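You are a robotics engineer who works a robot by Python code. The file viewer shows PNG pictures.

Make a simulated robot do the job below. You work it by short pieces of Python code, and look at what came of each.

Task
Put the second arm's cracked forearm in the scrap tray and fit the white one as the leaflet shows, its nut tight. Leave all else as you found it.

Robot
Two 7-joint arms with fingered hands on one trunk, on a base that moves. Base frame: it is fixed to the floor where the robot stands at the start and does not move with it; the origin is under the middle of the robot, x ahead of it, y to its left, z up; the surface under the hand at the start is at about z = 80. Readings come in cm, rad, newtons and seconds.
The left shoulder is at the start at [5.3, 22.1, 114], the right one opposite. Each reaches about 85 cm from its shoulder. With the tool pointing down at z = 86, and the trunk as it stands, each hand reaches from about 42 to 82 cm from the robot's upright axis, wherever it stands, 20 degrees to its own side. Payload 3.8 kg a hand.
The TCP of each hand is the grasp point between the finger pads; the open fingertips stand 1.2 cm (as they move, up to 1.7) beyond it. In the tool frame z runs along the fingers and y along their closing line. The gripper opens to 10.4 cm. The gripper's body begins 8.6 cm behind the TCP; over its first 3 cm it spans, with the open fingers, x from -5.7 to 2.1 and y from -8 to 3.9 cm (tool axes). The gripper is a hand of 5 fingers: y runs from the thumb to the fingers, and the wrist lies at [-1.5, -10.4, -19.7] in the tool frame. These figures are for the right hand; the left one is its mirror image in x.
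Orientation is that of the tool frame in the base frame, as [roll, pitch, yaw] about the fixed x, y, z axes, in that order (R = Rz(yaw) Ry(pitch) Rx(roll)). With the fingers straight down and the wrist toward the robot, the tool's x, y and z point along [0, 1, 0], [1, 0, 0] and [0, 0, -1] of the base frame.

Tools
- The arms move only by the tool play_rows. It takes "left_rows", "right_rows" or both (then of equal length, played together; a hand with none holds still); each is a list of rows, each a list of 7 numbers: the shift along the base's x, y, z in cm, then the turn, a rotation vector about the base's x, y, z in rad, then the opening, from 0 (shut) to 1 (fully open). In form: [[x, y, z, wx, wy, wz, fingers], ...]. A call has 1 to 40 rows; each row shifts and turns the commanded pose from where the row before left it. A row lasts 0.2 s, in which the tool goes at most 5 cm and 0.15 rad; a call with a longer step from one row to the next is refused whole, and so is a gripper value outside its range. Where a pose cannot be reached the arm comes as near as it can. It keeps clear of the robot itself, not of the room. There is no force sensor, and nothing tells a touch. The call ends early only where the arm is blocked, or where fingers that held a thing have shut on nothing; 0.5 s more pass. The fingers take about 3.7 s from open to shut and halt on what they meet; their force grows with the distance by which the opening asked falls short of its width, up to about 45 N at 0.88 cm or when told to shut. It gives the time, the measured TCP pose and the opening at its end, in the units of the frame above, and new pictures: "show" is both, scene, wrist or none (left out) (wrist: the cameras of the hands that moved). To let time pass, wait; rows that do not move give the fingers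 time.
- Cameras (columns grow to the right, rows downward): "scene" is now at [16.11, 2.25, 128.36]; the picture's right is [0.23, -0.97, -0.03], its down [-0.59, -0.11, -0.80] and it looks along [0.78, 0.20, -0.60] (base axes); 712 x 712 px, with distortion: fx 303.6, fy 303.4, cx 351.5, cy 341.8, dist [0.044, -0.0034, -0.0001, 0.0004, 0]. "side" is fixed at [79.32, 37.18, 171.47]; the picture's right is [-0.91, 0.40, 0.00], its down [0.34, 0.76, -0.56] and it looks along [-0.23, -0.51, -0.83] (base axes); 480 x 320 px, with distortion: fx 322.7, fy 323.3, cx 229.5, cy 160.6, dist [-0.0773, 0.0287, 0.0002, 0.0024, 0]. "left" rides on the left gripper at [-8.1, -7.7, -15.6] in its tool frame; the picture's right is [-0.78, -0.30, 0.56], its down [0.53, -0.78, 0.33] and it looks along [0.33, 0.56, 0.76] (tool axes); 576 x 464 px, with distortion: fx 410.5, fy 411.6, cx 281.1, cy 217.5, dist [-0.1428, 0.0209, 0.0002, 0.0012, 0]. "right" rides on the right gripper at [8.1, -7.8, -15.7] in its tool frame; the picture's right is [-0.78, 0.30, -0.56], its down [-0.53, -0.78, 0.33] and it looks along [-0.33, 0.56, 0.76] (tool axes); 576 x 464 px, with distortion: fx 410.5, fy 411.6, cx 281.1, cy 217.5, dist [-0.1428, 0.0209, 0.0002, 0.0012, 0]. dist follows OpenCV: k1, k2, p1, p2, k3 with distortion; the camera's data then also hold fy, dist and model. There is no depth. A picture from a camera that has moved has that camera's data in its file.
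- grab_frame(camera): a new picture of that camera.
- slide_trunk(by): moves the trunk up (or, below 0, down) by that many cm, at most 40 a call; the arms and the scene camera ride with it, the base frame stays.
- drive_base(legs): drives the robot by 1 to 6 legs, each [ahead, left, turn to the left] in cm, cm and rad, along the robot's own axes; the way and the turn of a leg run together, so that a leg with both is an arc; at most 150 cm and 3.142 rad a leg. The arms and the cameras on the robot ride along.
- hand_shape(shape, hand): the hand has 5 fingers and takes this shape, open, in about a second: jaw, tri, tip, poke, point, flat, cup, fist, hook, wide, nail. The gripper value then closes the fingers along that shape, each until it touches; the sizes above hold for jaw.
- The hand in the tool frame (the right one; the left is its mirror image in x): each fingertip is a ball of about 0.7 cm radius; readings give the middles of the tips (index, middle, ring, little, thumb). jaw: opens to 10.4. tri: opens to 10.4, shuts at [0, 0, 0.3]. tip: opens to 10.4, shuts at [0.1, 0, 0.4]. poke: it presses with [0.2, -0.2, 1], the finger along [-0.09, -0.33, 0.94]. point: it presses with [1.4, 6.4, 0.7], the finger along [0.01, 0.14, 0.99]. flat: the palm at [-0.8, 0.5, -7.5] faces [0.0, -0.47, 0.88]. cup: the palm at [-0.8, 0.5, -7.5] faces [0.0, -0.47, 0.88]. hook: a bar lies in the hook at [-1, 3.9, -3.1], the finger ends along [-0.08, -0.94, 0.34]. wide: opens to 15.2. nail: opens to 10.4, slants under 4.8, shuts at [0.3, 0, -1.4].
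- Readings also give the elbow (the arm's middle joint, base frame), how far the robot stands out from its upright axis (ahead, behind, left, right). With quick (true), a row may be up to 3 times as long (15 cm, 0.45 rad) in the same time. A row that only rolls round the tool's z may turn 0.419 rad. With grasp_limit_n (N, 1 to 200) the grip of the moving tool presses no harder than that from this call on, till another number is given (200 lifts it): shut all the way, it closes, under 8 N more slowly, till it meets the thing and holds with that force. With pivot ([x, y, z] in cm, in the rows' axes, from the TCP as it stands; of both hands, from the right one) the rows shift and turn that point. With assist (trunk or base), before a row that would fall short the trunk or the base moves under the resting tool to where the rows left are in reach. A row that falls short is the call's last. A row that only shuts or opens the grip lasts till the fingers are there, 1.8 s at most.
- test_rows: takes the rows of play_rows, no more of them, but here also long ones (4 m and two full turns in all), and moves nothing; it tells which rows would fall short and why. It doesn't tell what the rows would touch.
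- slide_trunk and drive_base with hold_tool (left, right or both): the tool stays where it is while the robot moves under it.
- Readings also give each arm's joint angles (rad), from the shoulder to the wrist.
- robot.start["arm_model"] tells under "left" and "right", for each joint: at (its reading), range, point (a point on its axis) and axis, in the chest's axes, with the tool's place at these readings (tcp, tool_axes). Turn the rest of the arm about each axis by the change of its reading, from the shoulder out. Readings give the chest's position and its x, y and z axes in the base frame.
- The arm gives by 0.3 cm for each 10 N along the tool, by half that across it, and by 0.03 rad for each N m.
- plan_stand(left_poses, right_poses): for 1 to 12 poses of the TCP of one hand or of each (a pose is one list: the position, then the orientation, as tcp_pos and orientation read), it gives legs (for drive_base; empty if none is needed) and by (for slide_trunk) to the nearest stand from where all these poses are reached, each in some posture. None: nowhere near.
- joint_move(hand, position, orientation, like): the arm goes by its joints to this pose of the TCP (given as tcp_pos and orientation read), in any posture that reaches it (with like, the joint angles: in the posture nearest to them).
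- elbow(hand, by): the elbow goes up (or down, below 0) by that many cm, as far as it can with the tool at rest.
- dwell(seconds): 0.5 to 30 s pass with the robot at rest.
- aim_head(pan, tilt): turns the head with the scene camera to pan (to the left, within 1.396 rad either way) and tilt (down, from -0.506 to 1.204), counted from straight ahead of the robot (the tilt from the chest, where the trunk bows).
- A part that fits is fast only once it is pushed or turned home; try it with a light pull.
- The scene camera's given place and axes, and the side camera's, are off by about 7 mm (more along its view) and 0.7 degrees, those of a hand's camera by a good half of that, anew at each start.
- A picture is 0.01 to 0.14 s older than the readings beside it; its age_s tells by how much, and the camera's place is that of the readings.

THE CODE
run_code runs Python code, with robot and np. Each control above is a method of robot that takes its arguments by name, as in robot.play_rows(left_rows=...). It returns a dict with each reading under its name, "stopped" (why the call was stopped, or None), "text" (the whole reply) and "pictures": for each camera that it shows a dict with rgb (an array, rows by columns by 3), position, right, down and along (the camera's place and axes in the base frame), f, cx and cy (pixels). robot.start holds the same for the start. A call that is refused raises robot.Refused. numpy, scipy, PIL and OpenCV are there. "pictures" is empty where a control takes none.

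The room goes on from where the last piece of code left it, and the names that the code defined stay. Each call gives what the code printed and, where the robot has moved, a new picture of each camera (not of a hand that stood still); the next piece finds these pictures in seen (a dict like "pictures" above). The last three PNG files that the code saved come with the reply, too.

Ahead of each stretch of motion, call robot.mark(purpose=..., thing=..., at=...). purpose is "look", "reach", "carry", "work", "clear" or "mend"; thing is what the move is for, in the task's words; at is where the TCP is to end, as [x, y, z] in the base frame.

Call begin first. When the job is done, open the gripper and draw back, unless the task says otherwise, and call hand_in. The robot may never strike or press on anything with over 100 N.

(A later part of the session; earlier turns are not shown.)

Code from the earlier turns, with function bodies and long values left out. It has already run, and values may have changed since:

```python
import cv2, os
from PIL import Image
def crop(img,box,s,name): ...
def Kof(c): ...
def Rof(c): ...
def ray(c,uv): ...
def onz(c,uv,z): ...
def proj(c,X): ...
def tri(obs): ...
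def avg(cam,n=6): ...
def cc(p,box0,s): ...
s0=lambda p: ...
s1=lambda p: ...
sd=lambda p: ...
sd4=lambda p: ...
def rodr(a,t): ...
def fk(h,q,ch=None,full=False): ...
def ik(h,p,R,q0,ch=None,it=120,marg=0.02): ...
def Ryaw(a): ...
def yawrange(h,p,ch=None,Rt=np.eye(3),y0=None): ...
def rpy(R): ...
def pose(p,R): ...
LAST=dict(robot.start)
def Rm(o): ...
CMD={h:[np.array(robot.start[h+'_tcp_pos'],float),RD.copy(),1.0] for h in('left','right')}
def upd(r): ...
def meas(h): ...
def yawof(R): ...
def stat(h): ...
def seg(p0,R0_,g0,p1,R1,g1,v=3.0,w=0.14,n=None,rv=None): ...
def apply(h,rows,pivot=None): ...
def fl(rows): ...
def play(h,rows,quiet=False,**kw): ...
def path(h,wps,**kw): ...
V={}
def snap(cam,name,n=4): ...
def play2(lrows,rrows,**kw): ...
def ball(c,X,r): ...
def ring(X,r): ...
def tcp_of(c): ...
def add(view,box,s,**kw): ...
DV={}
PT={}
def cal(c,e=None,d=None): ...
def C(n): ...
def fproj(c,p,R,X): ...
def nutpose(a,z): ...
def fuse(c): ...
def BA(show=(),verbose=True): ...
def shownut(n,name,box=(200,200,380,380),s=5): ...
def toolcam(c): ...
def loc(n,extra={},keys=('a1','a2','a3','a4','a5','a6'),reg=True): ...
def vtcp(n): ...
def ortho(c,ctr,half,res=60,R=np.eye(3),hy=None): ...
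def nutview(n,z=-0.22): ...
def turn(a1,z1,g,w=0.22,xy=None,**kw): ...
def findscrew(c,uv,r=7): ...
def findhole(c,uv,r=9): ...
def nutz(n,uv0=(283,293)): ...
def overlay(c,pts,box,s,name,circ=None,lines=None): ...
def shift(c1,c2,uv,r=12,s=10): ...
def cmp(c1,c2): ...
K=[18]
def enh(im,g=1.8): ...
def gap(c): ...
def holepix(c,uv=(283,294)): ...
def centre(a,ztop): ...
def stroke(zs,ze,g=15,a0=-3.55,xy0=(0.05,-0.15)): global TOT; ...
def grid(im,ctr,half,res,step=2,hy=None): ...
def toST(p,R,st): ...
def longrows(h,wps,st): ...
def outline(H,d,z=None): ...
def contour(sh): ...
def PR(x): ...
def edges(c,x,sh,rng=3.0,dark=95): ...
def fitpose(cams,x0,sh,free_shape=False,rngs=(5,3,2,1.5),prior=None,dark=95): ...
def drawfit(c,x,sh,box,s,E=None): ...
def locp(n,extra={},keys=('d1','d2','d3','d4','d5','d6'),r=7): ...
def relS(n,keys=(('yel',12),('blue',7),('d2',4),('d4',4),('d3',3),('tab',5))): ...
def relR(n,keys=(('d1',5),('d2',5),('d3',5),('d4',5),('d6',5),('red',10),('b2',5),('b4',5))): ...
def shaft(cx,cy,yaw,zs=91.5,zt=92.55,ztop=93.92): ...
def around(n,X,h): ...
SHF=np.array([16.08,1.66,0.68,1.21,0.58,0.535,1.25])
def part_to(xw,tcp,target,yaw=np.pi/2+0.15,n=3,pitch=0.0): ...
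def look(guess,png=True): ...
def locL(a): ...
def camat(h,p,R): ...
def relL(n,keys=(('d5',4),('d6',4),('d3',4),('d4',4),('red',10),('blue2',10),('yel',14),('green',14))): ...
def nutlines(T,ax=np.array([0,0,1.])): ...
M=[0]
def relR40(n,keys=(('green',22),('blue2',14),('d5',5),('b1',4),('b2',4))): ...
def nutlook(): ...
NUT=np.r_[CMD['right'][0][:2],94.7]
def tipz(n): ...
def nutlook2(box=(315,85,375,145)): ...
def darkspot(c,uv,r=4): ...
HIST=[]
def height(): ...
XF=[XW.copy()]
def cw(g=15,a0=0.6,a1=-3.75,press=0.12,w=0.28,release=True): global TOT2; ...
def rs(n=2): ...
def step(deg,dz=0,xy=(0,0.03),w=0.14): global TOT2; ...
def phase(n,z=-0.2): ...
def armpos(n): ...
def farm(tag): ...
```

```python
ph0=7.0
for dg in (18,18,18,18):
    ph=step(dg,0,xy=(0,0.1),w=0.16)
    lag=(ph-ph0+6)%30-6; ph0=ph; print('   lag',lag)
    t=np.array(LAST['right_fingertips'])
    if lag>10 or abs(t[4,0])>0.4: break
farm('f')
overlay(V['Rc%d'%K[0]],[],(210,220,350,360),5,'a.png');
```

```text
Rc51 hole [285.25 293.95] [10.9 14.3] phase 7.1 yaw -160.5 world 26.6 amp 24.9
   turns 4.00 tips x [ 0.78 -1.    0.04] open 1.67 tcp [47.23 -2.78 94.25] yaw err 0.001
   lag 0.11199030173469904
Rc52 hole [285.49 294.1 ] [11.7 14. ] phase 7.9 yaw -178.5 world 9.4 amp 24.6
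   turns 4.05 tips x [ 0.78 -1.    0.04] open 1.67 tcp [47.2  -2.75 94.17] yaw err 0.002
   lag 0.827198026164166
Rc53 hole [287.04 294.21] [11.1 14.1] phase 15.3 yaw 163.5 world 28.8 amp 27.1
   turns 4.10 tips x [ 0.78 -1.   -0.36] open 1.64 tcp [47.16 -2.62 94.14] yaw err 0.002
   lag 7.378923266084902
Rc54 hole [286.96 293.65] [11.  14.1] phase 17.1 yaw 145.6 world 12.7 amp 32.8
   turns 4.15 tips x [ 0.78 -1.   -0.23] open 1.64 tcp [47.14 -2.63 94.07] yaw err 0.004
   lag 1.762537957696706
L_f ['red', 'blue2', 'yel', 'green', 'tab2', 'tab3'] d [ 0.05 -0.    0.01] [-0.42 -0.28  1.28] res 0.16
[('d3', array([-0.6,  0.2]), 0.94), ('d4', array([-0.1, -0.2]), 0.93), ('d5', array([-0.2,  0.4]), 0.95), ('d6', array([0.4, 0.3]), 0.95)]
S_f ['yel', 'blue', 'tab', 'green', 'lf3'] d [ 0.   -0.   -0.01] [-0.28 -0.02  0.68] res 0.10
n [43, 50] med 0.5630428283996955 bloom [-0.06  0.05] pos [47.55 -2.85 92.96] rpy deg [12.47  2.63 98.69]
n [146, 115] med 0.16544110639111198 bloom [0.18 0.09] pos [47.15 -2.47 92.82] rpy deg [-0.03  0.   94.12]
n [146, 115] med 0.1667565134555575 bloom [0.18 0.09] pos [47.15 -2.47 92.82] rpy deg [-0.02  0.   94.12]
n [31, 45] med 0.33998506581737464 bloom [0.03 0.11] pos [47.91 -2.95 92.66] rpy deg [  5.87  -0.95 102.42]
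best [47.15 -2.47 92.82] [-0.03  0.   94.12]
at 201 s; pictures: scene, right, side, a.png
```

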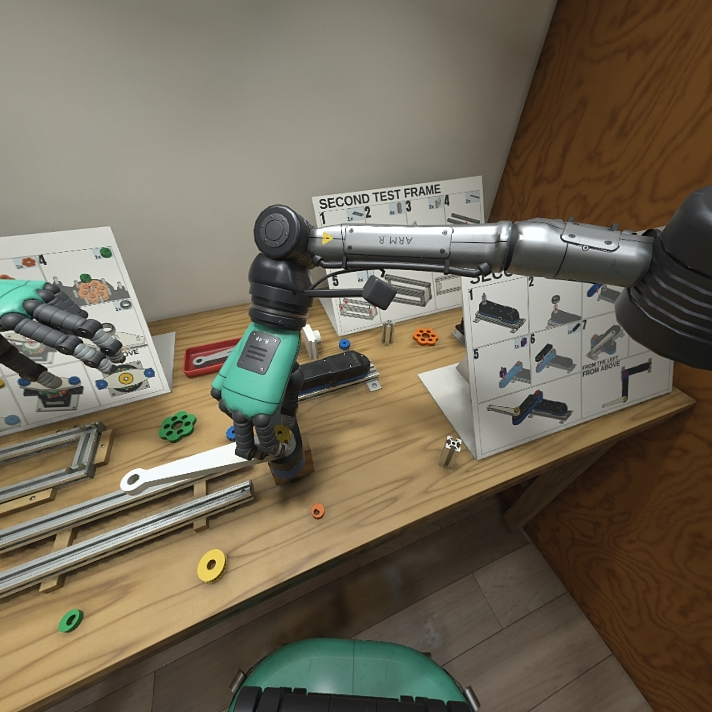

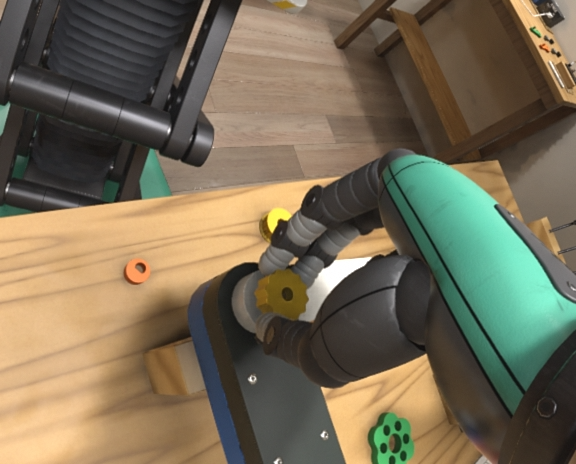

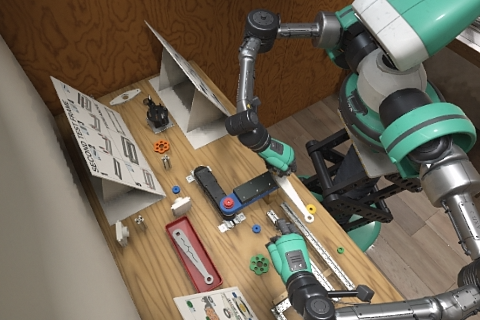

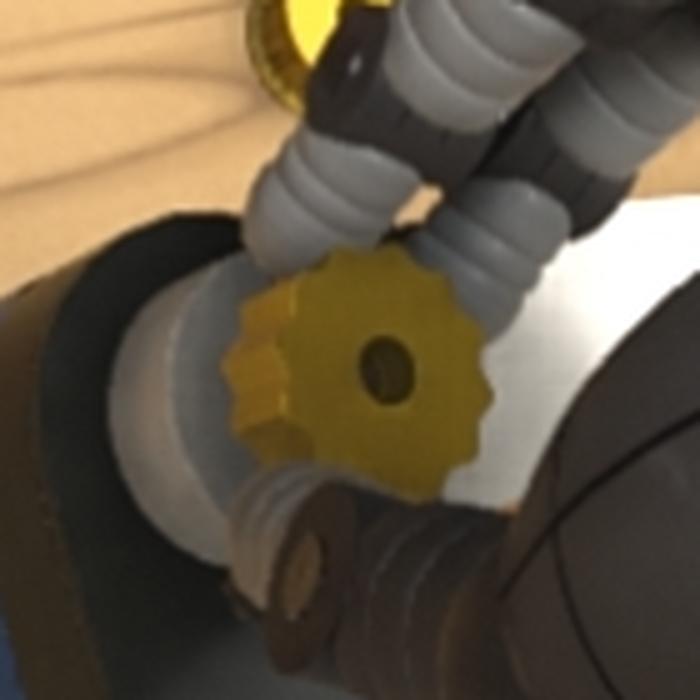

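```python
play('right',[[0,0,0.08,0,0,0,0.33]])
HIST.append(np.array([47.15,-2.55,94.33]))
X=height(); armpos('L_n%d'%M[0])
```

```text
right t 202.6 stop None pos [47.18 -2.65 94.03] err [ 0.04 -0.08 -0.3 ] rerr(mrad) [-7.  3.  3.] yaw 2.540 open 3.46
   q [1.817, 0.148, -1.688, 1.477, -0.817, 1.443, 1.595] elbow [38.17, -34.55, 116.82] chest [11.99, -3.3, 114.71] 
   tips [[0.88, 2.48, 0.39], [-0.92, 2.47, 0.37], [-2.45, -0.8, -5.68], [-3.64, -0.69, -6.37], [-0.08, -2.56, 0.32]]
L_n12 ['red', 'blue2', 'yel', 'green', 'tab2', 'tab3'] d [ 0.05 -0.01  0.01] [-0.42 -0.19  1.32] res 0.18
S_n12 ['yel', 'blue', 'tab', 'green', 'lf3'] d [ 0.   -0.01 -0.01] [-0.34 -0.06  0.58] res 0.14
R_n12 hole [287.89 289.88] [10.6 14.1] phase 18.1 yaw 145.5 world 13.7 amp 28.3
n [142, 113] med 0.1707826912143971 bloom [0.18 0.11] pos [47.06 -2.35 92.82] rpy deg [-0.6   1.65 95.03]
>> turns 4.15 nut [47.06 -2.36 94.34] [array([-0.2,  0. ]), array([-0. ,  0.2])] [47.07 -2.34 94.35]
L_n12 ['red', 'blue2', 'yel', 'green', 'tab2', 'tab3'] d [ 0.05 -0.01  0.01] [-0.42 -0.19  1.32] res 0.18
[('d3', array([-0.7,  0.1]), 0.97), ('d4', array([ 0.1, -0.9]), 0.97), ('d5', array([0.2, 0.4]), 0.95), ('d6', array([0.6, 0. ]), 0.91)]
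at 203 s; pictures: scene, right, side, a.png
```

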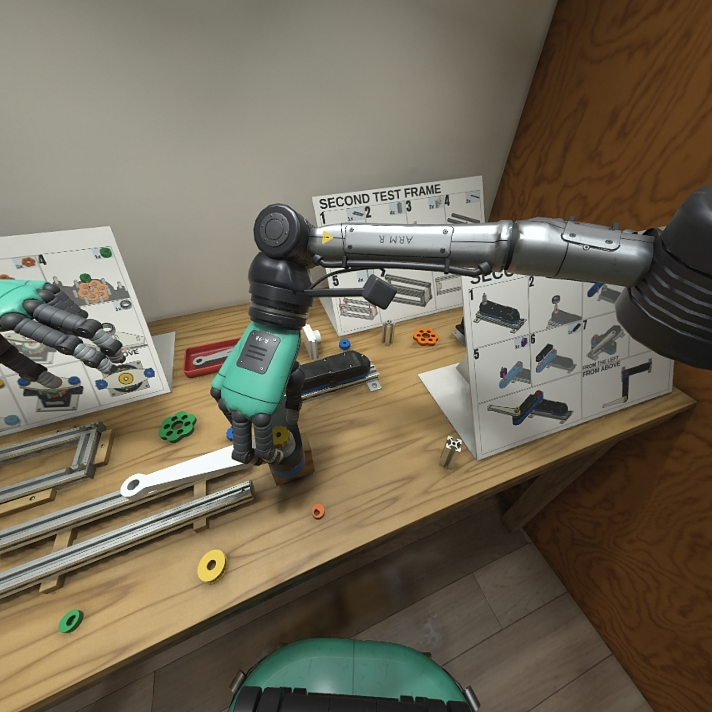

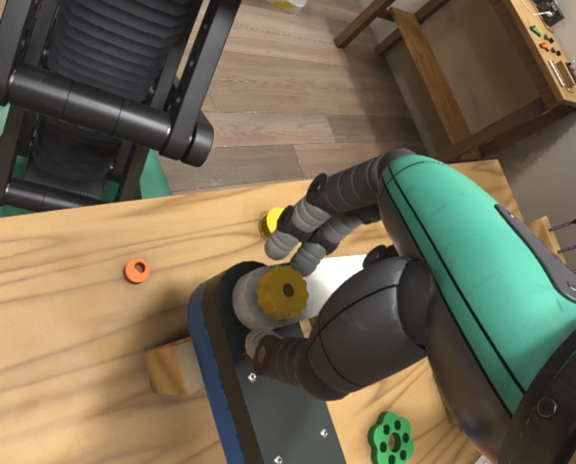

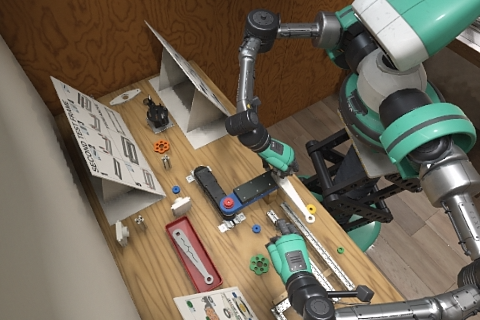

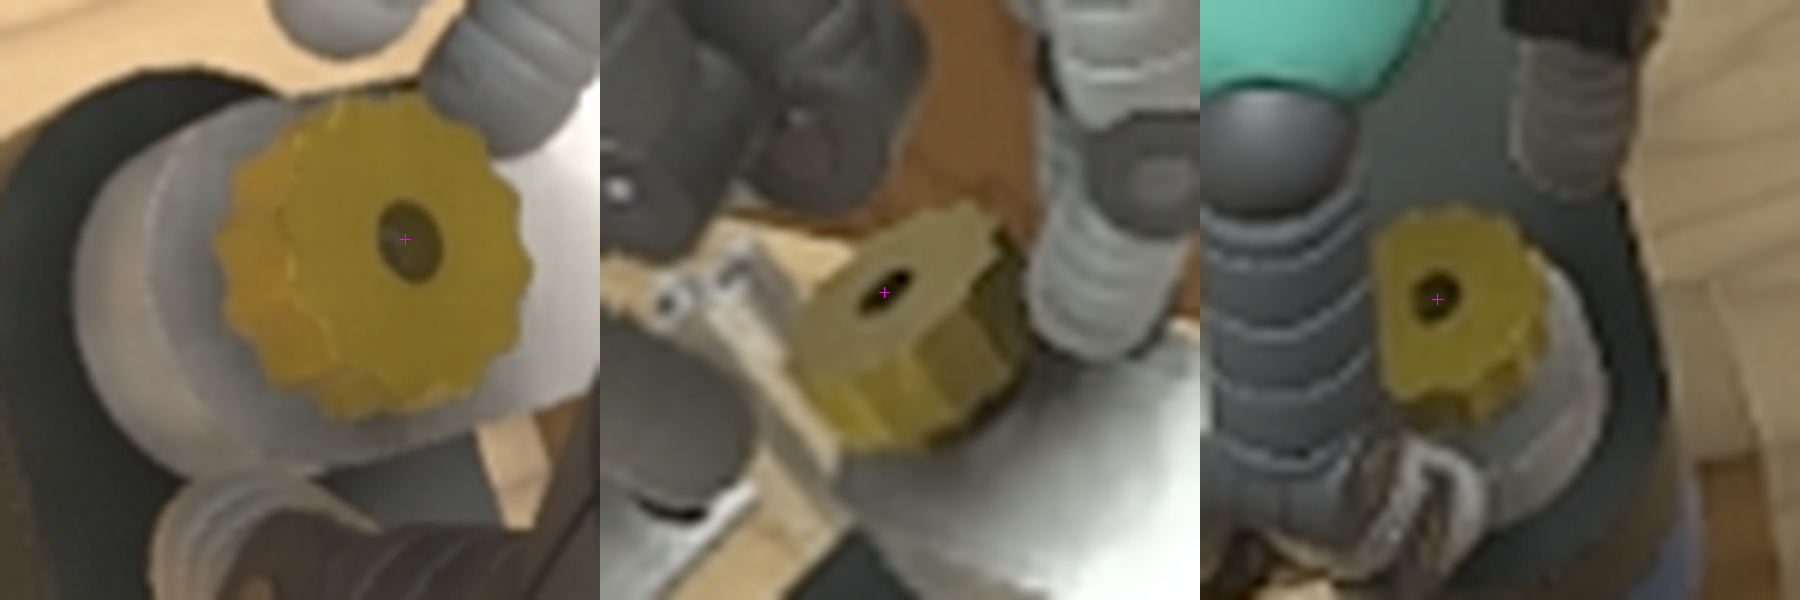

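```python
robot.mark(purpose='work',thing='yellow nut',at=[47.1,-2.45,94.15])
X=HIST[-1]
turn(0.6,94.12,0.33,w=0.4,xy=X[:2]-NUT[:2]+[-0.08,-0.12])
a,_=rs(); print(tcp_of(V[a])[0],CMD['right'][0]); d=centre(a,94.34); print(d)
overlay(V[a],[],(210,220,350,360),5,'a.png');
```

```text
right t 205.3 stop None pos [47.14 -2.67 93.94] err [ 0.16 -0.19 -0.18] rerr(mrad) [-3. -6.  4.] yaw 0.604 open 3.52
   q [1.965, 0.428, -1.77, 2.224, -2.047, 1.012, -2.007] elbow [34.02, -41.54, 120.27] chest [12.17, -3.29, 114.64] 
   tips [[0.91, 2.49, 0.37], [-0.92, 2.47, 0.37], [-2.47, -0.75, -5.62], [-3.7, -0.77, -6.23], [-0.06, -2.63, 0.36]]
Rc55 hole [279.03 285.83] [11.4 14. ] phase 9.8 yaw 34.6 world 14.4 amp 10.4
[47.12 -2.65 94.  ] [46.98 -2.48 94.12]
  nut in tool [ 0.37  0.13 -0.34] corr [-0.11  0.38 -0.  ] [11.4 14. ]
[-0.11  0.38]
at 205 s; pictures: scene, right, side, a.png
```

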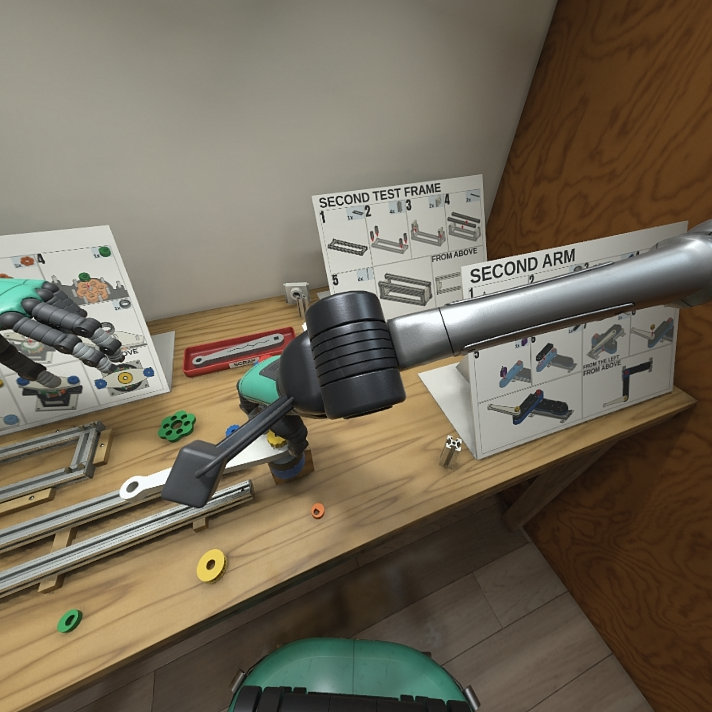

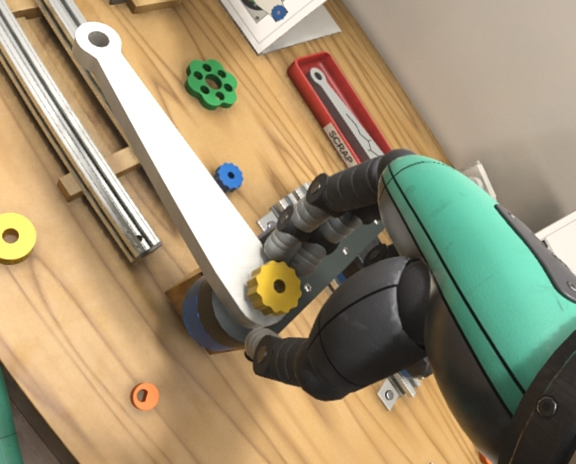

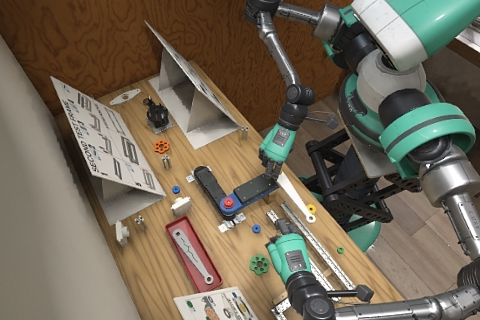

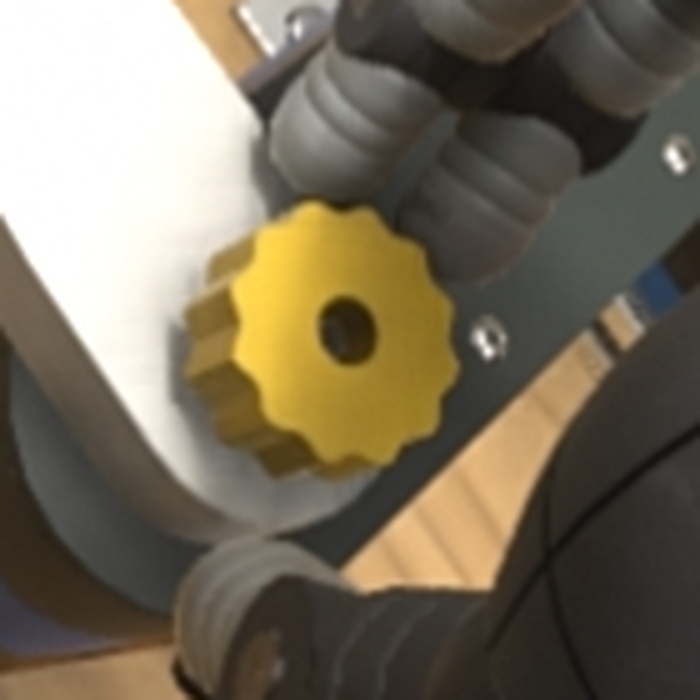

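```python
play('right',[[-0.1,0.34,0.18,0,0,0,0.3]])
a,_=rs(); print(tcp_of(V[a])[0],CMD['right'][0]); d=centre(a,94.34); print(d)
if np.linalg.norm(d)<0.18:
    play('right',[[0]*6+[0.0]],grasp_limit_n=22)
    a,ph0=rs()
overlay(V[a],[],(210,220,350,360),5,'a.png');
```

```text
right t 205.9 stop None pos [46.97 -2.38 94.22] err [ 0.09 -0.24 -0.08] rerr(mrad) [ 2. -3. -5.] yaw 0.595 open 3.09
   q [1.967, 0.419, -1.763, 2.22, -2.04, 1.018, -1.998] elbow [34.32, -41.21, 120.13] chest [12.17, -3.24, 114.64] 
   tips [[0.86, 2.04, 0.31], [-0.96, 2.03, 0.35], [-2.47, -0.75, -5.62], [-3.53, -0.7, -6.1], [0.0, -1.99, 0.22]]
Rc56 hole [281.15 292.42] [11.3 14. ] phase 9.3 yaw 34.2 world 13.5 amp 15.1
[46.99 -2.35 94.2 ] [46.88 -2.14 94.3 ]
  nut in tool [ 0.05 -0.01 -0.14] corr [-0.03  0.03 -0.  ] [11.3 14. ]
[0. 0.]
right t 207.2 stop None pos [46.95 -2.39 94.21] err [ 0.07 -0.25 -0.09] rerr(mrad) [ 3. -2. -5.] yaw 0.595 open 1.64
   q [1.967, 0.419, -1.765, 2.22, -2.04, 1.018, -1.997] elbow [34.32, -41.21, 120.13] chest [12.16, -3.26, 114.64] 
   tips [[0.85, 1.63, 0.42], [-1.01, 1.52, 0.37], [-2.45, -0.7, -6.02], [-3.62, -0.77, -6.62], [0.01, -1.66, 0.32]]
Rc57 hole [283.  291.4] [11.  14.1] phase 11.9 yaw 34.2 world 16.1 amp 20.9
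at 207 s; pictures: scene, right, side, a.png
```

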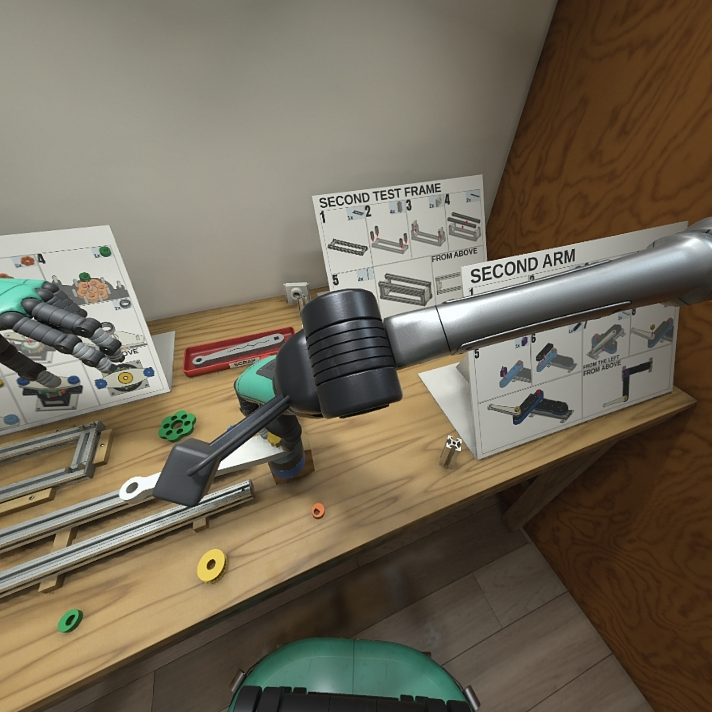

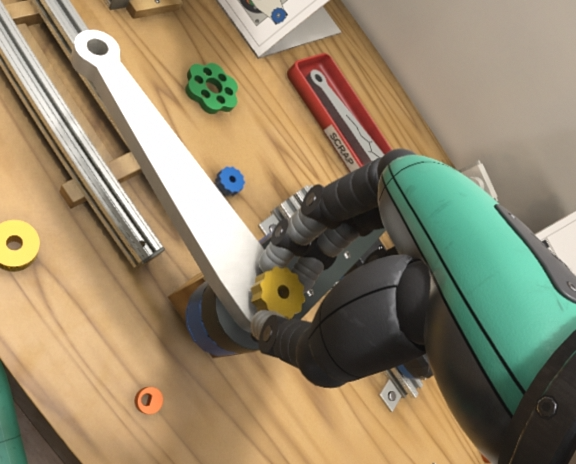

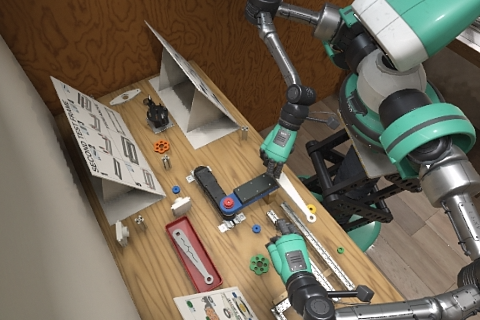

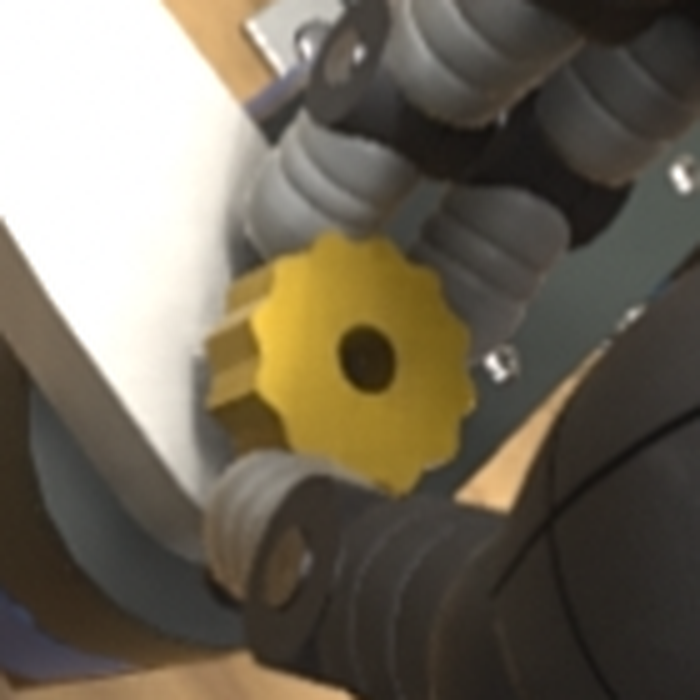

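```python
for i,dg in enumerate((22,22,22,22)):
    ph=step(dg,-0.04 if i<2 else 0,xy=(-0.08,0.25) if i==0 else (0,0.08),w=0.2)
    lag=(ph-ph0+4)%30-4; ph0=ph; print('   lag',lag, np.array(LAST['right_fingertips'])[[0,1,4]].tolist())
    t=np.array(LAST['right_fingertips'])
    if lag>13 or abs(t[4,0])>0.45: break
snap('left','L_g',3); armpos('L_g')
overlay(V['Rc%d'%K[0]],[],(210,220,350,360),5,'a.png');
```

```text
Rc58 hole [286.78 294.62] [11.1 14.1] phase 0.1 yaw 12.6 world 12.7 amp 20.4
   turns 4.21 tips x [ 0.88 -0.89 -0.6 ] open 1.43 tcp [47.17 -2.49 94.25] yaw err 0.004
   lag 18.167305461526325 [[0.88, 1.31, 0.36], [-0.89, 1.61, 0.38], [-0.6, -1.65, 0.19]]
L_g ['red', 'blue2', 'yel', 'green', 'tab2', 'tab3'] d [ 0.05 -0.03  0.  ] [-0.56 -0.64  1.67] res 0.18
[('d3', array([-1.4, -0.4]), 0.97), ('d4', array([-0.5, -0.4]), 0.95), ('d5', array([-1.3, -0.3]), 0.93), ('d6', array([-1. , -0.2]), 0.89)]
at 208 s; pictures: scene, right, side, a.png
```

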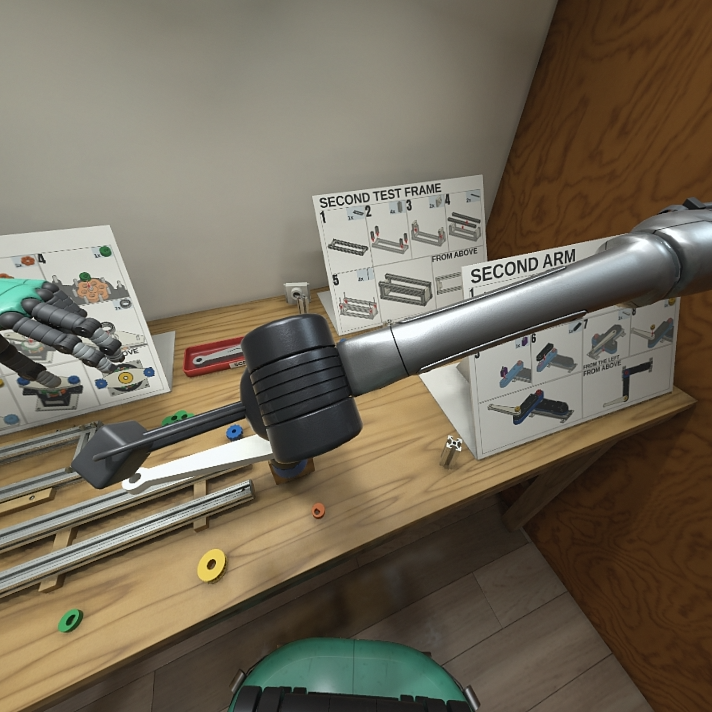

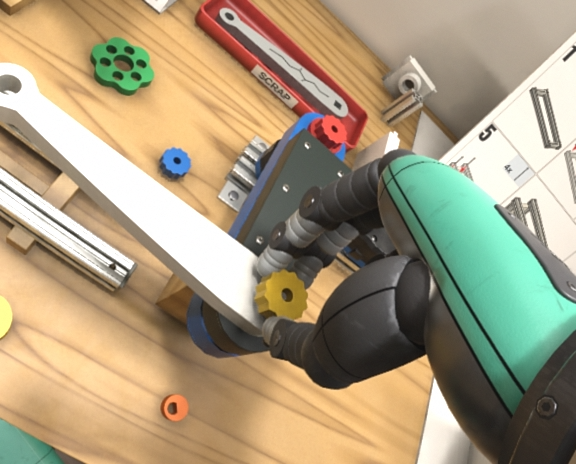

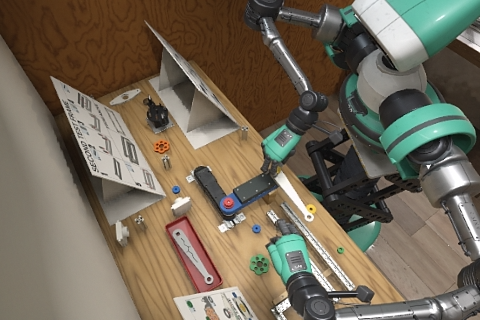

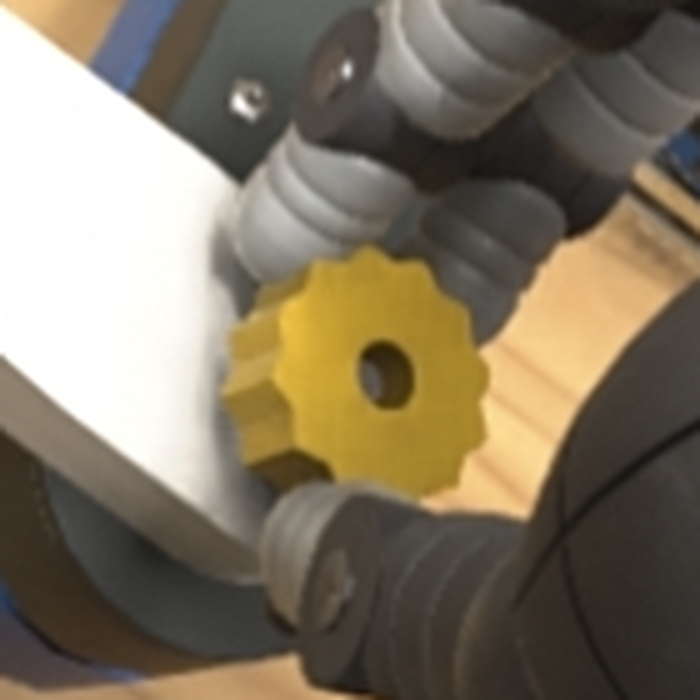

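```python
for n,c in V.items():
    if c.get('cam')=='right' and 'right_tips' in c:
        p,R=tcp_of(c)
        if np.linalg.norm(p-[47.15,-2.7,94.3])<1.5:
            t=c['right_tips']; print(n,np.round(p,2),'%.1f'%np.degrees(yawof(R)),t[0,:2],t[1,:2],t[4,:2])
farm('h')
```

```text
R4 [47.05 -2.58 94.07] -120.3 [0.84 1.56] [-0.92  1.45] [-0.02 -1.63]
R5 [47.21 -2.46 94.14] -90.4 [0.84 1.56] [-0.92  1.45] [-0.02 -1.63]
R6 [47.16 -2.67 94.38] -15.2 [0.92 1.52] [-0.94  1.54] [-0.19 -1.69]
R7 [47.17 -2.34 94.44] 59.8 [0.45 1.67] [-1.01  1.44] [ 0.16 -1.63]
R8 [47.06 -2.44 94.54] 59.7 [0.79 2.46] [-0.96  2.41] [-0.01 -2.55]
R9 [47.1  -2.57 94.42] -129.0 [0.94 2.43] [-0.86  2.51] [-0.01 -2.55]
R10 [47.13 -2.28 94.33] 170.8 [0.94 2.43] [-0.86  2.51] [-0.01 -2.55]
R11 [47.06 -2.29 94.35] 171.0 [0.86 1.38] [-0.94  1.41] [-0.03 -1.78]
R12 [47.19 -2.59 94.43] 45.8 [0.98 1.42] [-1.04  1.4 ] [-0.03 -1.78]
R13 [47.12 -2.59 94.48] 45.8 [0.89 1.41] [-0.87  1.37] [-0.03 -1.78]
R14 [47.12 -2.72 94.44] 171.0 [0.89 2.36] [-0.9   2.47] [-0.05 -2.56]
R15 [47.09 -2.65 94.27] 171.0 [0.86 1.51] [-0.93  1.73] [ 0.14 -1.69]
R16 [47.13 -2.49 94.22] -15.4 [0.86 1.51] [-0.85  1.45] [ 0.14 -1.69]
R17 [47.17 -2.53 94.6 ] -15.6 [0.86 1.51] [-0.85  1.45] [ 0.14 -1.69]
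R18 [47.18 -2.66 94.55] 46.0 [0.81 1.6 ] [-0.8   1.55] [ 0.14 -1.69]
R19 [47.11 -2.46 94.3 ] 170.7 [0.83 2.36] [-0.81  2.38] [ 0.   -2.54]
R20 [47.14 -2.47 94.68] 45.9 [0.94 1.52] [-0.94  1.51] [-0.11 -1.66]
R21 [47.14 -2.46 94.79] 45.8 [0.84 2.41] [-0.91  2.4 ] [-0.04 -2.5 ]
R22 [47.09 -2.75 94.28] 156.3 [0.84 2.41] [-0.91  2.4 ] [-0.04 -2.5 ]
R23 [47.04 -2.7  94.68] 45.7 [0.92 1.11] [-0.83  1.71] [-0.13 -1.74]
R24 [47.01 -2.33 94.94] 45.5 [0.92 1.11] [-0.83  1.71] [ 0.01 -1.63]
R25 [47.11 -2.8  94.37] 156.4 [0.95 2.45] [-0.82  2.38] [-0.01 -2.56]
R26 [47.21 -2.63 94.73] 46.1 [0.88 1.53] [-0.85  1.51] [-0.02 -1.65]
R26o [47.24 -2.59 94.76] 46.0 [0.9 2.4] [-0.96  2.44] [-0.02 -2.49]
R27 [47.17 -2.57 94.39] 156.4 [0.9 2.4] [-0.96  2.44] [-0.02 -2.49]
R28 [47.15 -2.55 95.01] 45.9 [0.79 1.45] [-1.05  1.51] [-0.12 -1.73]
R29 [47.27 -2.76 95.68] 45.8 [0.79 1.45] [-1.05  1.51] [-0.12 -1.73]
R_n1 [47.13 -2.64 95.44] 34.4 [0.96 1.57] [-0.91  1.49] [ 0.02 -1.66]
R_n2 [47.1  -2.69 94.68] 34.5 [0.96 1.57] [-0.79  1.46] [ 0.01 -1.62]
R_n3 [47.04 -2.69 94.44] 34.5 [0.96 1.57] [-0.79  1.46] [ 0.01 -1.62]
R_n4 [47.11 -2.8  94.26] 145.2 [1.   1.56] [-0.88  1.52] [ 0.01 -1.62]
R_n5 [47.04 -2.76 94.18] 145.3 [0.87 2.38] [-0.89  2.41] [ 0.   -2.63]
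Rc29 [47.06 -2.72 94.49] 34.5 [0.87 2.38] [-0.89  2.41] [ 0.   -2.63]
Rc30 [47.14 -2.63 94.47] 34.5 [0.84 1.5 ] [-0.87  1.47] [-0.07 -1.79]
Rc31 [47.12 -2.65 94.4 ] 145.2 [0.77 1.39] [-0.84  1.39] [-0.02 -1.81]
R_n6 [47.05 -2.92 94.25] 145.4 [0.89 2.42] [-0.89  2.44] [-0.08 -2.52]
Rc32 [47.21 -2.97 94.39] 34.9 [0.89 2.42] [-0.89  2.44] [-0.08 -2.52]
Rc33 [47.1  -2.58 94.32] 34.5 [0.95 1.41] [-0.8   1.57] [ 0.01 -1.8 ]
Rc34 [47.1  -2.83 94.18] 144.9 [0.94 1.35] [-0.95  1.44] [-0.06 -1.77]
R_n7 [47.09 -2.8  94.17] 145.3 [0.92 2.33] [-0.92  2.4 ] [ 0.02 -2.49]
Rc35 [47.22 -2.95 94.42] 34.9 [0.75 2.44] [-0.92  2.4 ] [ 0.02 -2.49]
Rc36 [47.22 -2.71 94.4 ] 34.5 [0.9  1.41] [-0.85  1.37] [-0.05 -2.07]
Rc37 [47.25 -2.86 94.22] 145.0 [0.9  1.41] [-0.85  1.37] [ 0.12 -1.94]
R_n8 [47.26 -2.88 94.05] 145.1 [0.81 2.38] [-0.93  2.47] [-0.02 -2.6 ]
Rc38 [47.52 -3.32 94.31] 34.5 [0.81 2.38] [-0.93  2.47] [-0.02 -2.6 ]
Rc39 [47.33 -3.02 94.32] 34.4 [1.01 1.55] [-0.97  1.57] [-0.02 -1.69]
Rc40 [47.27 -2.81 94.13] 144.8 [0.79 1.5 ] [-0.97  1.57] [ 0.07 -1.69]
R_n9 [47.28 -2.81 94.1 ] 145.0 [0.88 2.44] [-0.92  2.36] [ 0.04 -2.44]
Rc41 [47.32 -2.78 94.3 ] 34.5 [0.88 2.44] [-0.79  2.58] [ 0.04 -2.44]
Rc42 [47.28 -2.94 94.13] 34.5 [0.86 1.65] [-0.95  1.29] [-0.04 -1.73]
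Rc43 [47.05 -2.9  94.03] -65.8 [1.04 1.49] [-0.82  1.28] [-0.22 -1.59]
Rc44 [46.99 -2.92 94.1 ] -85.5 [0.72 1.76] [-0.97  0.93] [ 0.65 -1.52]
R_n10 [46.99 -2.92 94.1 ] -85.5 [0.72 1.76] [-0.97  0.93] [ 0.65 -1.52]
Rc45 [47.25 -2.82 94.05] -85.6 [0.92 3.  ] [-0.81  2.77] [-0.04 -2.64]
R_n11 [47.25 -2.82 94.05] -85.6 [0.92 3.  ] [-0.81  2.77] [-0.04 -2.64]
R_a [47.25 -2.82 94.05] -85.6 [0.92 3.  ] [-0.81  2.77] [-0.04 -2.64]
R_b [47.14 -3.22 94.38] -85.6 [0.88 2.62] [-0.87  2.63] [-0.04 -2.64]
Rc46 [47.3  -3.8  94.41] -85.5 [0.94 2.23] [-0.83  2.39] [ 0.05 -2.37]
Rc47 [47.27 -3.77 94.25] -85.5 [0.87 1.51] [-0.81  1.62] [ 0.09 -1.65]
Rc48 [47.29 -2.74 94.1 ] -85.6 [0.87 1.51] [-0.86  1.63] [ 0.09 -1.65]
Rc49 [47.22 -2.64 94.02] -127.8 [0.94 1.42] [-0.86  1.63] [-0.1  -1.76]
Rc50 [47.19 -2.79 94.16] -142.4 [0.9  1.51] [-0.86  1.63] [ 0.04 -1.68]
Rc51 [47.23 -2.78 94.25] -160.5 [0.78 1.51] [-1.    1.65] [ 0.04 -1.68]
Rc52 [47.2  -2.75 94.17] -178.5 [0.78 1.51] [-1.    1.65] [ 0.04 -1.68]
Rc53 [47.16 -2.62 94.14] 163.5 [0.78 1.46] [-1.    1.65] [-0.36 -1.62]
Rc54 [47.14 -2.63 94.07] 145.6 [0.78 1.46] [-1.    1.65] [-0.23 -1.57]
R_n12 [47.17 -2.63 94.11] 145.5 [0.88 2.48] [-0.92  2.47] [-0.08 -2.56]
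Rc55 [47.12 -2.65 94.  ] 34.6 [0.91 2.49] [-0.92  2.47] [-0.06 -2.63]
Rc56 [46.99 -2.35 94.2 ] 34.2 [0.86 2.04] [-0.96  2.03] [ 0.   -1.99]
Rc57 [46.97 -2.36 94.2 ] 34.2 [0.85 1.63] [-1.01  1.52] [ 0.01 -1.66]
Rc58 [47.17 -2.49 94.25] 12.6 [0.88 1.31] [-0.89  1.61] [-0.6  -1.65]
L_h ['red', 'blue2', 'yel', 'green', 'tab2', 'tab3'] d [ 0.05 -0.03  0.  ] [-0.56 -0.64  1.67] res 0.18
[('d3', array([-1.4, -0.4]), 0.97), ('d4', array([-0.5, -0.4]), 0.96), ('d5', array([-1.3, -0.3]), 0.93), ('d6', array([-1. , -0.2]), 0.89)]
S_h ['yel', 'lf3'] d [-0.  0. -0.] [0.08 0.09 0.22] res 0.04
n [87, 70] med 0.29121952056180955 bloom [-1.01  0.05] pos [47.25 -2.44 92.97] rpy deg [18.56  1.34 95.16]
n [166, 125] med 0.20823176758524362 bloom [0.22 0.08] pos [47.27 -2.66 92.88] rpy deg [ 1.31 -0.16 94.6 ]
n [166, 125] med 0.20629531417572347 bloom [0.22 0.08] pos [47.27 -2.66 92.88] rpy deg [ 1.31 -0.16 94.6 ]
n [58, 46] med 0.5204115977441441 bloom [ 0.04 -0.01] pos [47.55 -2.47 92.9 ] rpy deg [ 7.66  1.05 99.13]
best [47.27 -2.66 92.88] [ 1.31 -0.16 94.6 ]
at 208 s; pictures: none, as the robot has not moved
```

```python
print(list(V.keys()))
def holecrop(n,s=14,gain=2.2):
    h,_=holepix(V[n],(283,292)); 
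    Mx=np.array([[1/s,0,h[0]-12],[0,1/s,h[1]-12]])
    im=cv2.warpAffine(V[n]['rgb'],Mx,(24*s,24*s),flags=cv2.INTER_CUBIC|cv2.WARP_INVERSE_MAP).astype(float)
    im=np.clip(255*(im/255)**0.6*1.2,0,255).astype(np.uint8); cv2.putText(im,n,(5,20),0,0.7,(255,0,0),2); return im
Image.fromarray(np.vstack([np.hstack([holecrop(n) for n in r]) for r in (('R4','R5','R6','R7'),('Rc49','Rc48','Rc58','Rc57'),('Rc50','Rc43','R16','Rc42'))])).save('a.png')
Image.fromarray(np.hstack([V['R8']['rgb'],V['Rc41']['rgb'],V['Rc56']['rgb']])).save('b.png')
```

```text
['S0', 'S1', 'SD', 'L0', 'R0', 'S2', 'R1', 'S3', 'R2', 'L1', 'S4', 'R3', 'R4', 'S5', 'R5', 'S6', 'R6', 'S7', 'R7', 'R8', 'S8', 'R9', 'R10', 'R11', 'R12', 'S9', 'R13', 'R14', 'R15', 'R16', 'R17', 'R18', 'S10', 'R19', 'R20', 'S11', 'R21', 'S12', 'R22', 'R23', 'R24', 'S13', 'R25', 'R26', 'S14', 'R26o', 'R27', 'R28', 'R29', 'R30', 'S15', 'SD2', 'L2', 'R31', 'S16', 'L3', 'L4', 'R32', 'L5', 'R33', 'L6', 'R34', 'S17', 'R35', 'S18', 'L7', 'R36', 'L8', 'S19', 'L9', 'S20', 'SD3', 'R37', 'L10', 'L11', 'L12', 'S21', 'SD4', 'L13', 'S22', 'L14', 'L15', 'S23', 'L16', 'S24', 'R38', 'L_w1', 'S_w1', 'R_w1', 'L_w2', 'S_w2', 'R_w2', 'L_w3', 'S_w3', 'R_w3', 'L_w4', 'S_w4', 'R_w4', 'L_w5', 'S_w5', 'R_w5', 'L17', 'S25', 'R39', 'L18', 'S26', 'R40', 'L_n1', 'S_n1', 'R_n1', 'L_n2', 'S_n2', 'R_n2', 'L_n3', 'S_n3', 'R_n3', 'L_n4', 'S_n4', 'R_n4', 'L_n5', 'S_n5', 'R_n5', 'Rc29', 'Rc30', 'Rc31', 'L_n6', 'S_n6', 'R_n6', 'Rc32', 'Rc33', 'Rc34', 'L_n7', 'S_n7', 'R_n7', 'Rc35', 'Rc36', 'Rc37', 'L_n8', 'S_n8', 'R_n8', 'Rc38', 'Rc39', 'Rc40', 'L_n9', 'S_n9', 'R_n9', 'Rc41', 'Rc42', 'Rc43', 'Rc44', 'L_n10', 'S_n10', 'R_n10', 'Rc45', 'L_n11', 'S_n11', 'R_n11', 'L_a', 'S_a', 'R_a', 'D_a', 'L_b', 'S_b', 'R_b', 'Rc46', 'Rc47', 'Rc48', 'L_c', 'Rc49', 'L_d', 'S_d', 'Rc50',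 'L_e', 'S_e', 'Rc51', 'Rc52', 'Rc53', 'Rc54', 'L_f', 'S_f', 'L_n12', 'S_n12', 'R_n12', 'Rc55', 'Rc56', 'Rc57', 'Rc58', 'L_g', 'L_h', 'S_h']
at 208 s; pictures: a.png, b.png
```

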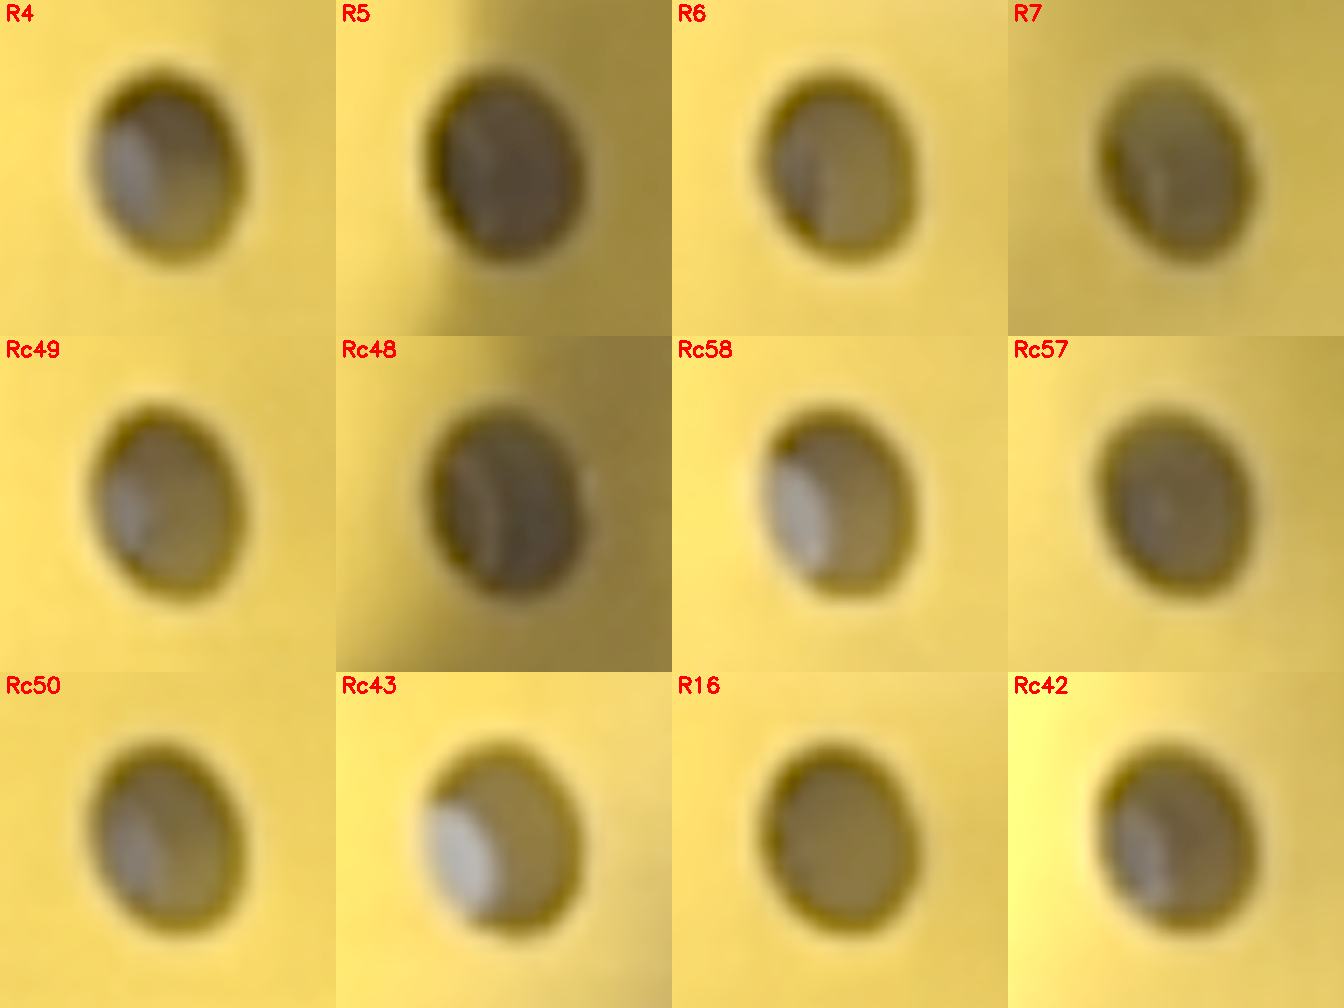

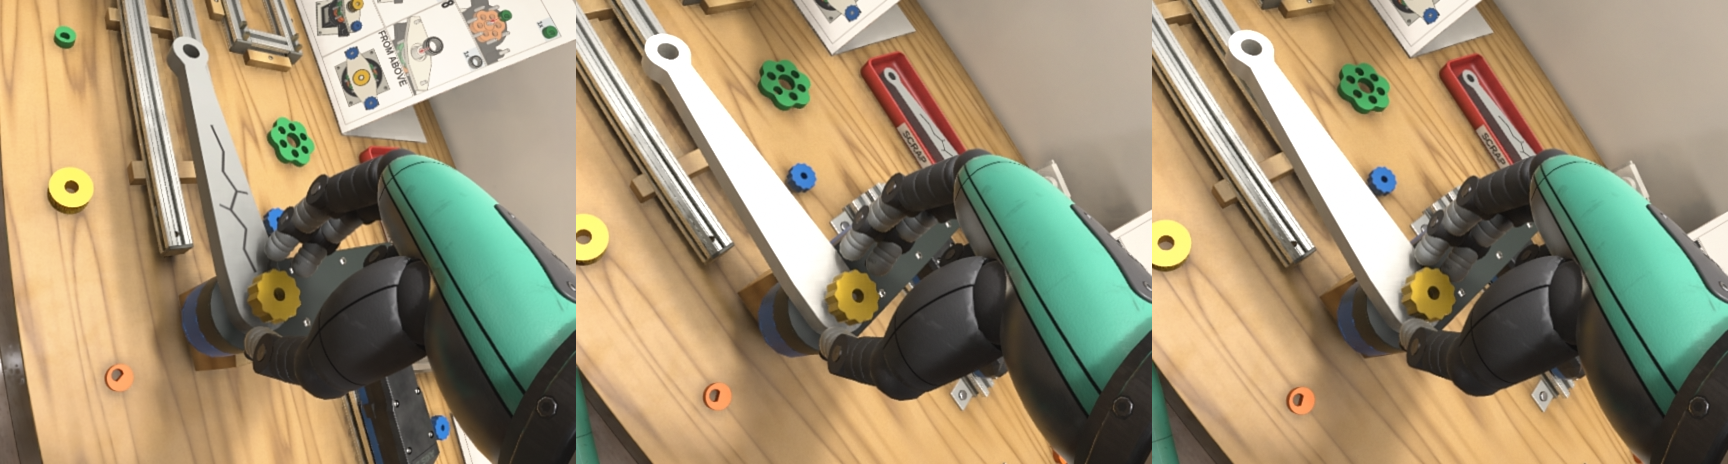

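```python
Image.fromarray(np.vstack([np.hstack([overlay(V[n],[],(240,370,440,470),3,None) for n in r]) for r in (('S4','S5'),('S6','S7'),('S8','S9'))])).save('a.png')
Image.fromarray(np.hstack([overlay(V[n],[],(160,25,220,85),8,None) for n in ('R7','R8')])).save('b.png')
for n in ('S4','S5','S6','S7','S8','S9'): print(n,proj(C(n),PT['ctip']),n in DV,V[n]['position'])
print(proj(C('R8'),PT['ctip']),'R8' in DV)
for n in ('R3','R4','R5','R6','R7','R8'):
    try: phase(n)
    except Exception as e: print(n,e)
```

```text
S4 [271.65 379.05] False [ 15.93   0.54 127.27]
S5 [271.64 379.65] False [ 15.89   0.49 127.38]
S6 [271.68 379.66] False [ 15.9    0.5  127.38]
S7 [271.65 379.63] False [ 15.91   0.5  127.37]
S8 [271.63 379.68] False [ 15.89   0.49 127.38]
S9 [271.54 379.52] False [ 15.91   0.48 127.35]
[197.56  48.11] False
R3 hole [259.44 299.79] [10.7 13. ] phase 9.3 yaw -120.4 world 8.9 amp 22.2
R4 hole [282.67 293.24] [11.2 14. ] phase 9.6 yaw -120.3 world 9.3 amp 13.7
R5 hole [282.53 293.56] [11.3 14.2] phase 9.3 yaw -90.4 world 8.9 amp 19.3
R6 hole [282.95 293.28] [11.3 14.1] phase 14.3 yaw -15.2 world 29.1 amp 19.9
R7 hole [283.37 292.41] [10.9 14. ] phase 3.4 yaw 59.8 world 3.2 amp 20.3
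R8 hole [278.98 293.88] [10.8 13.8] phase 6.2 yaw 59.7 world 5.8 amp 21.0
at 208 s; pictures: a.png, b.png
```

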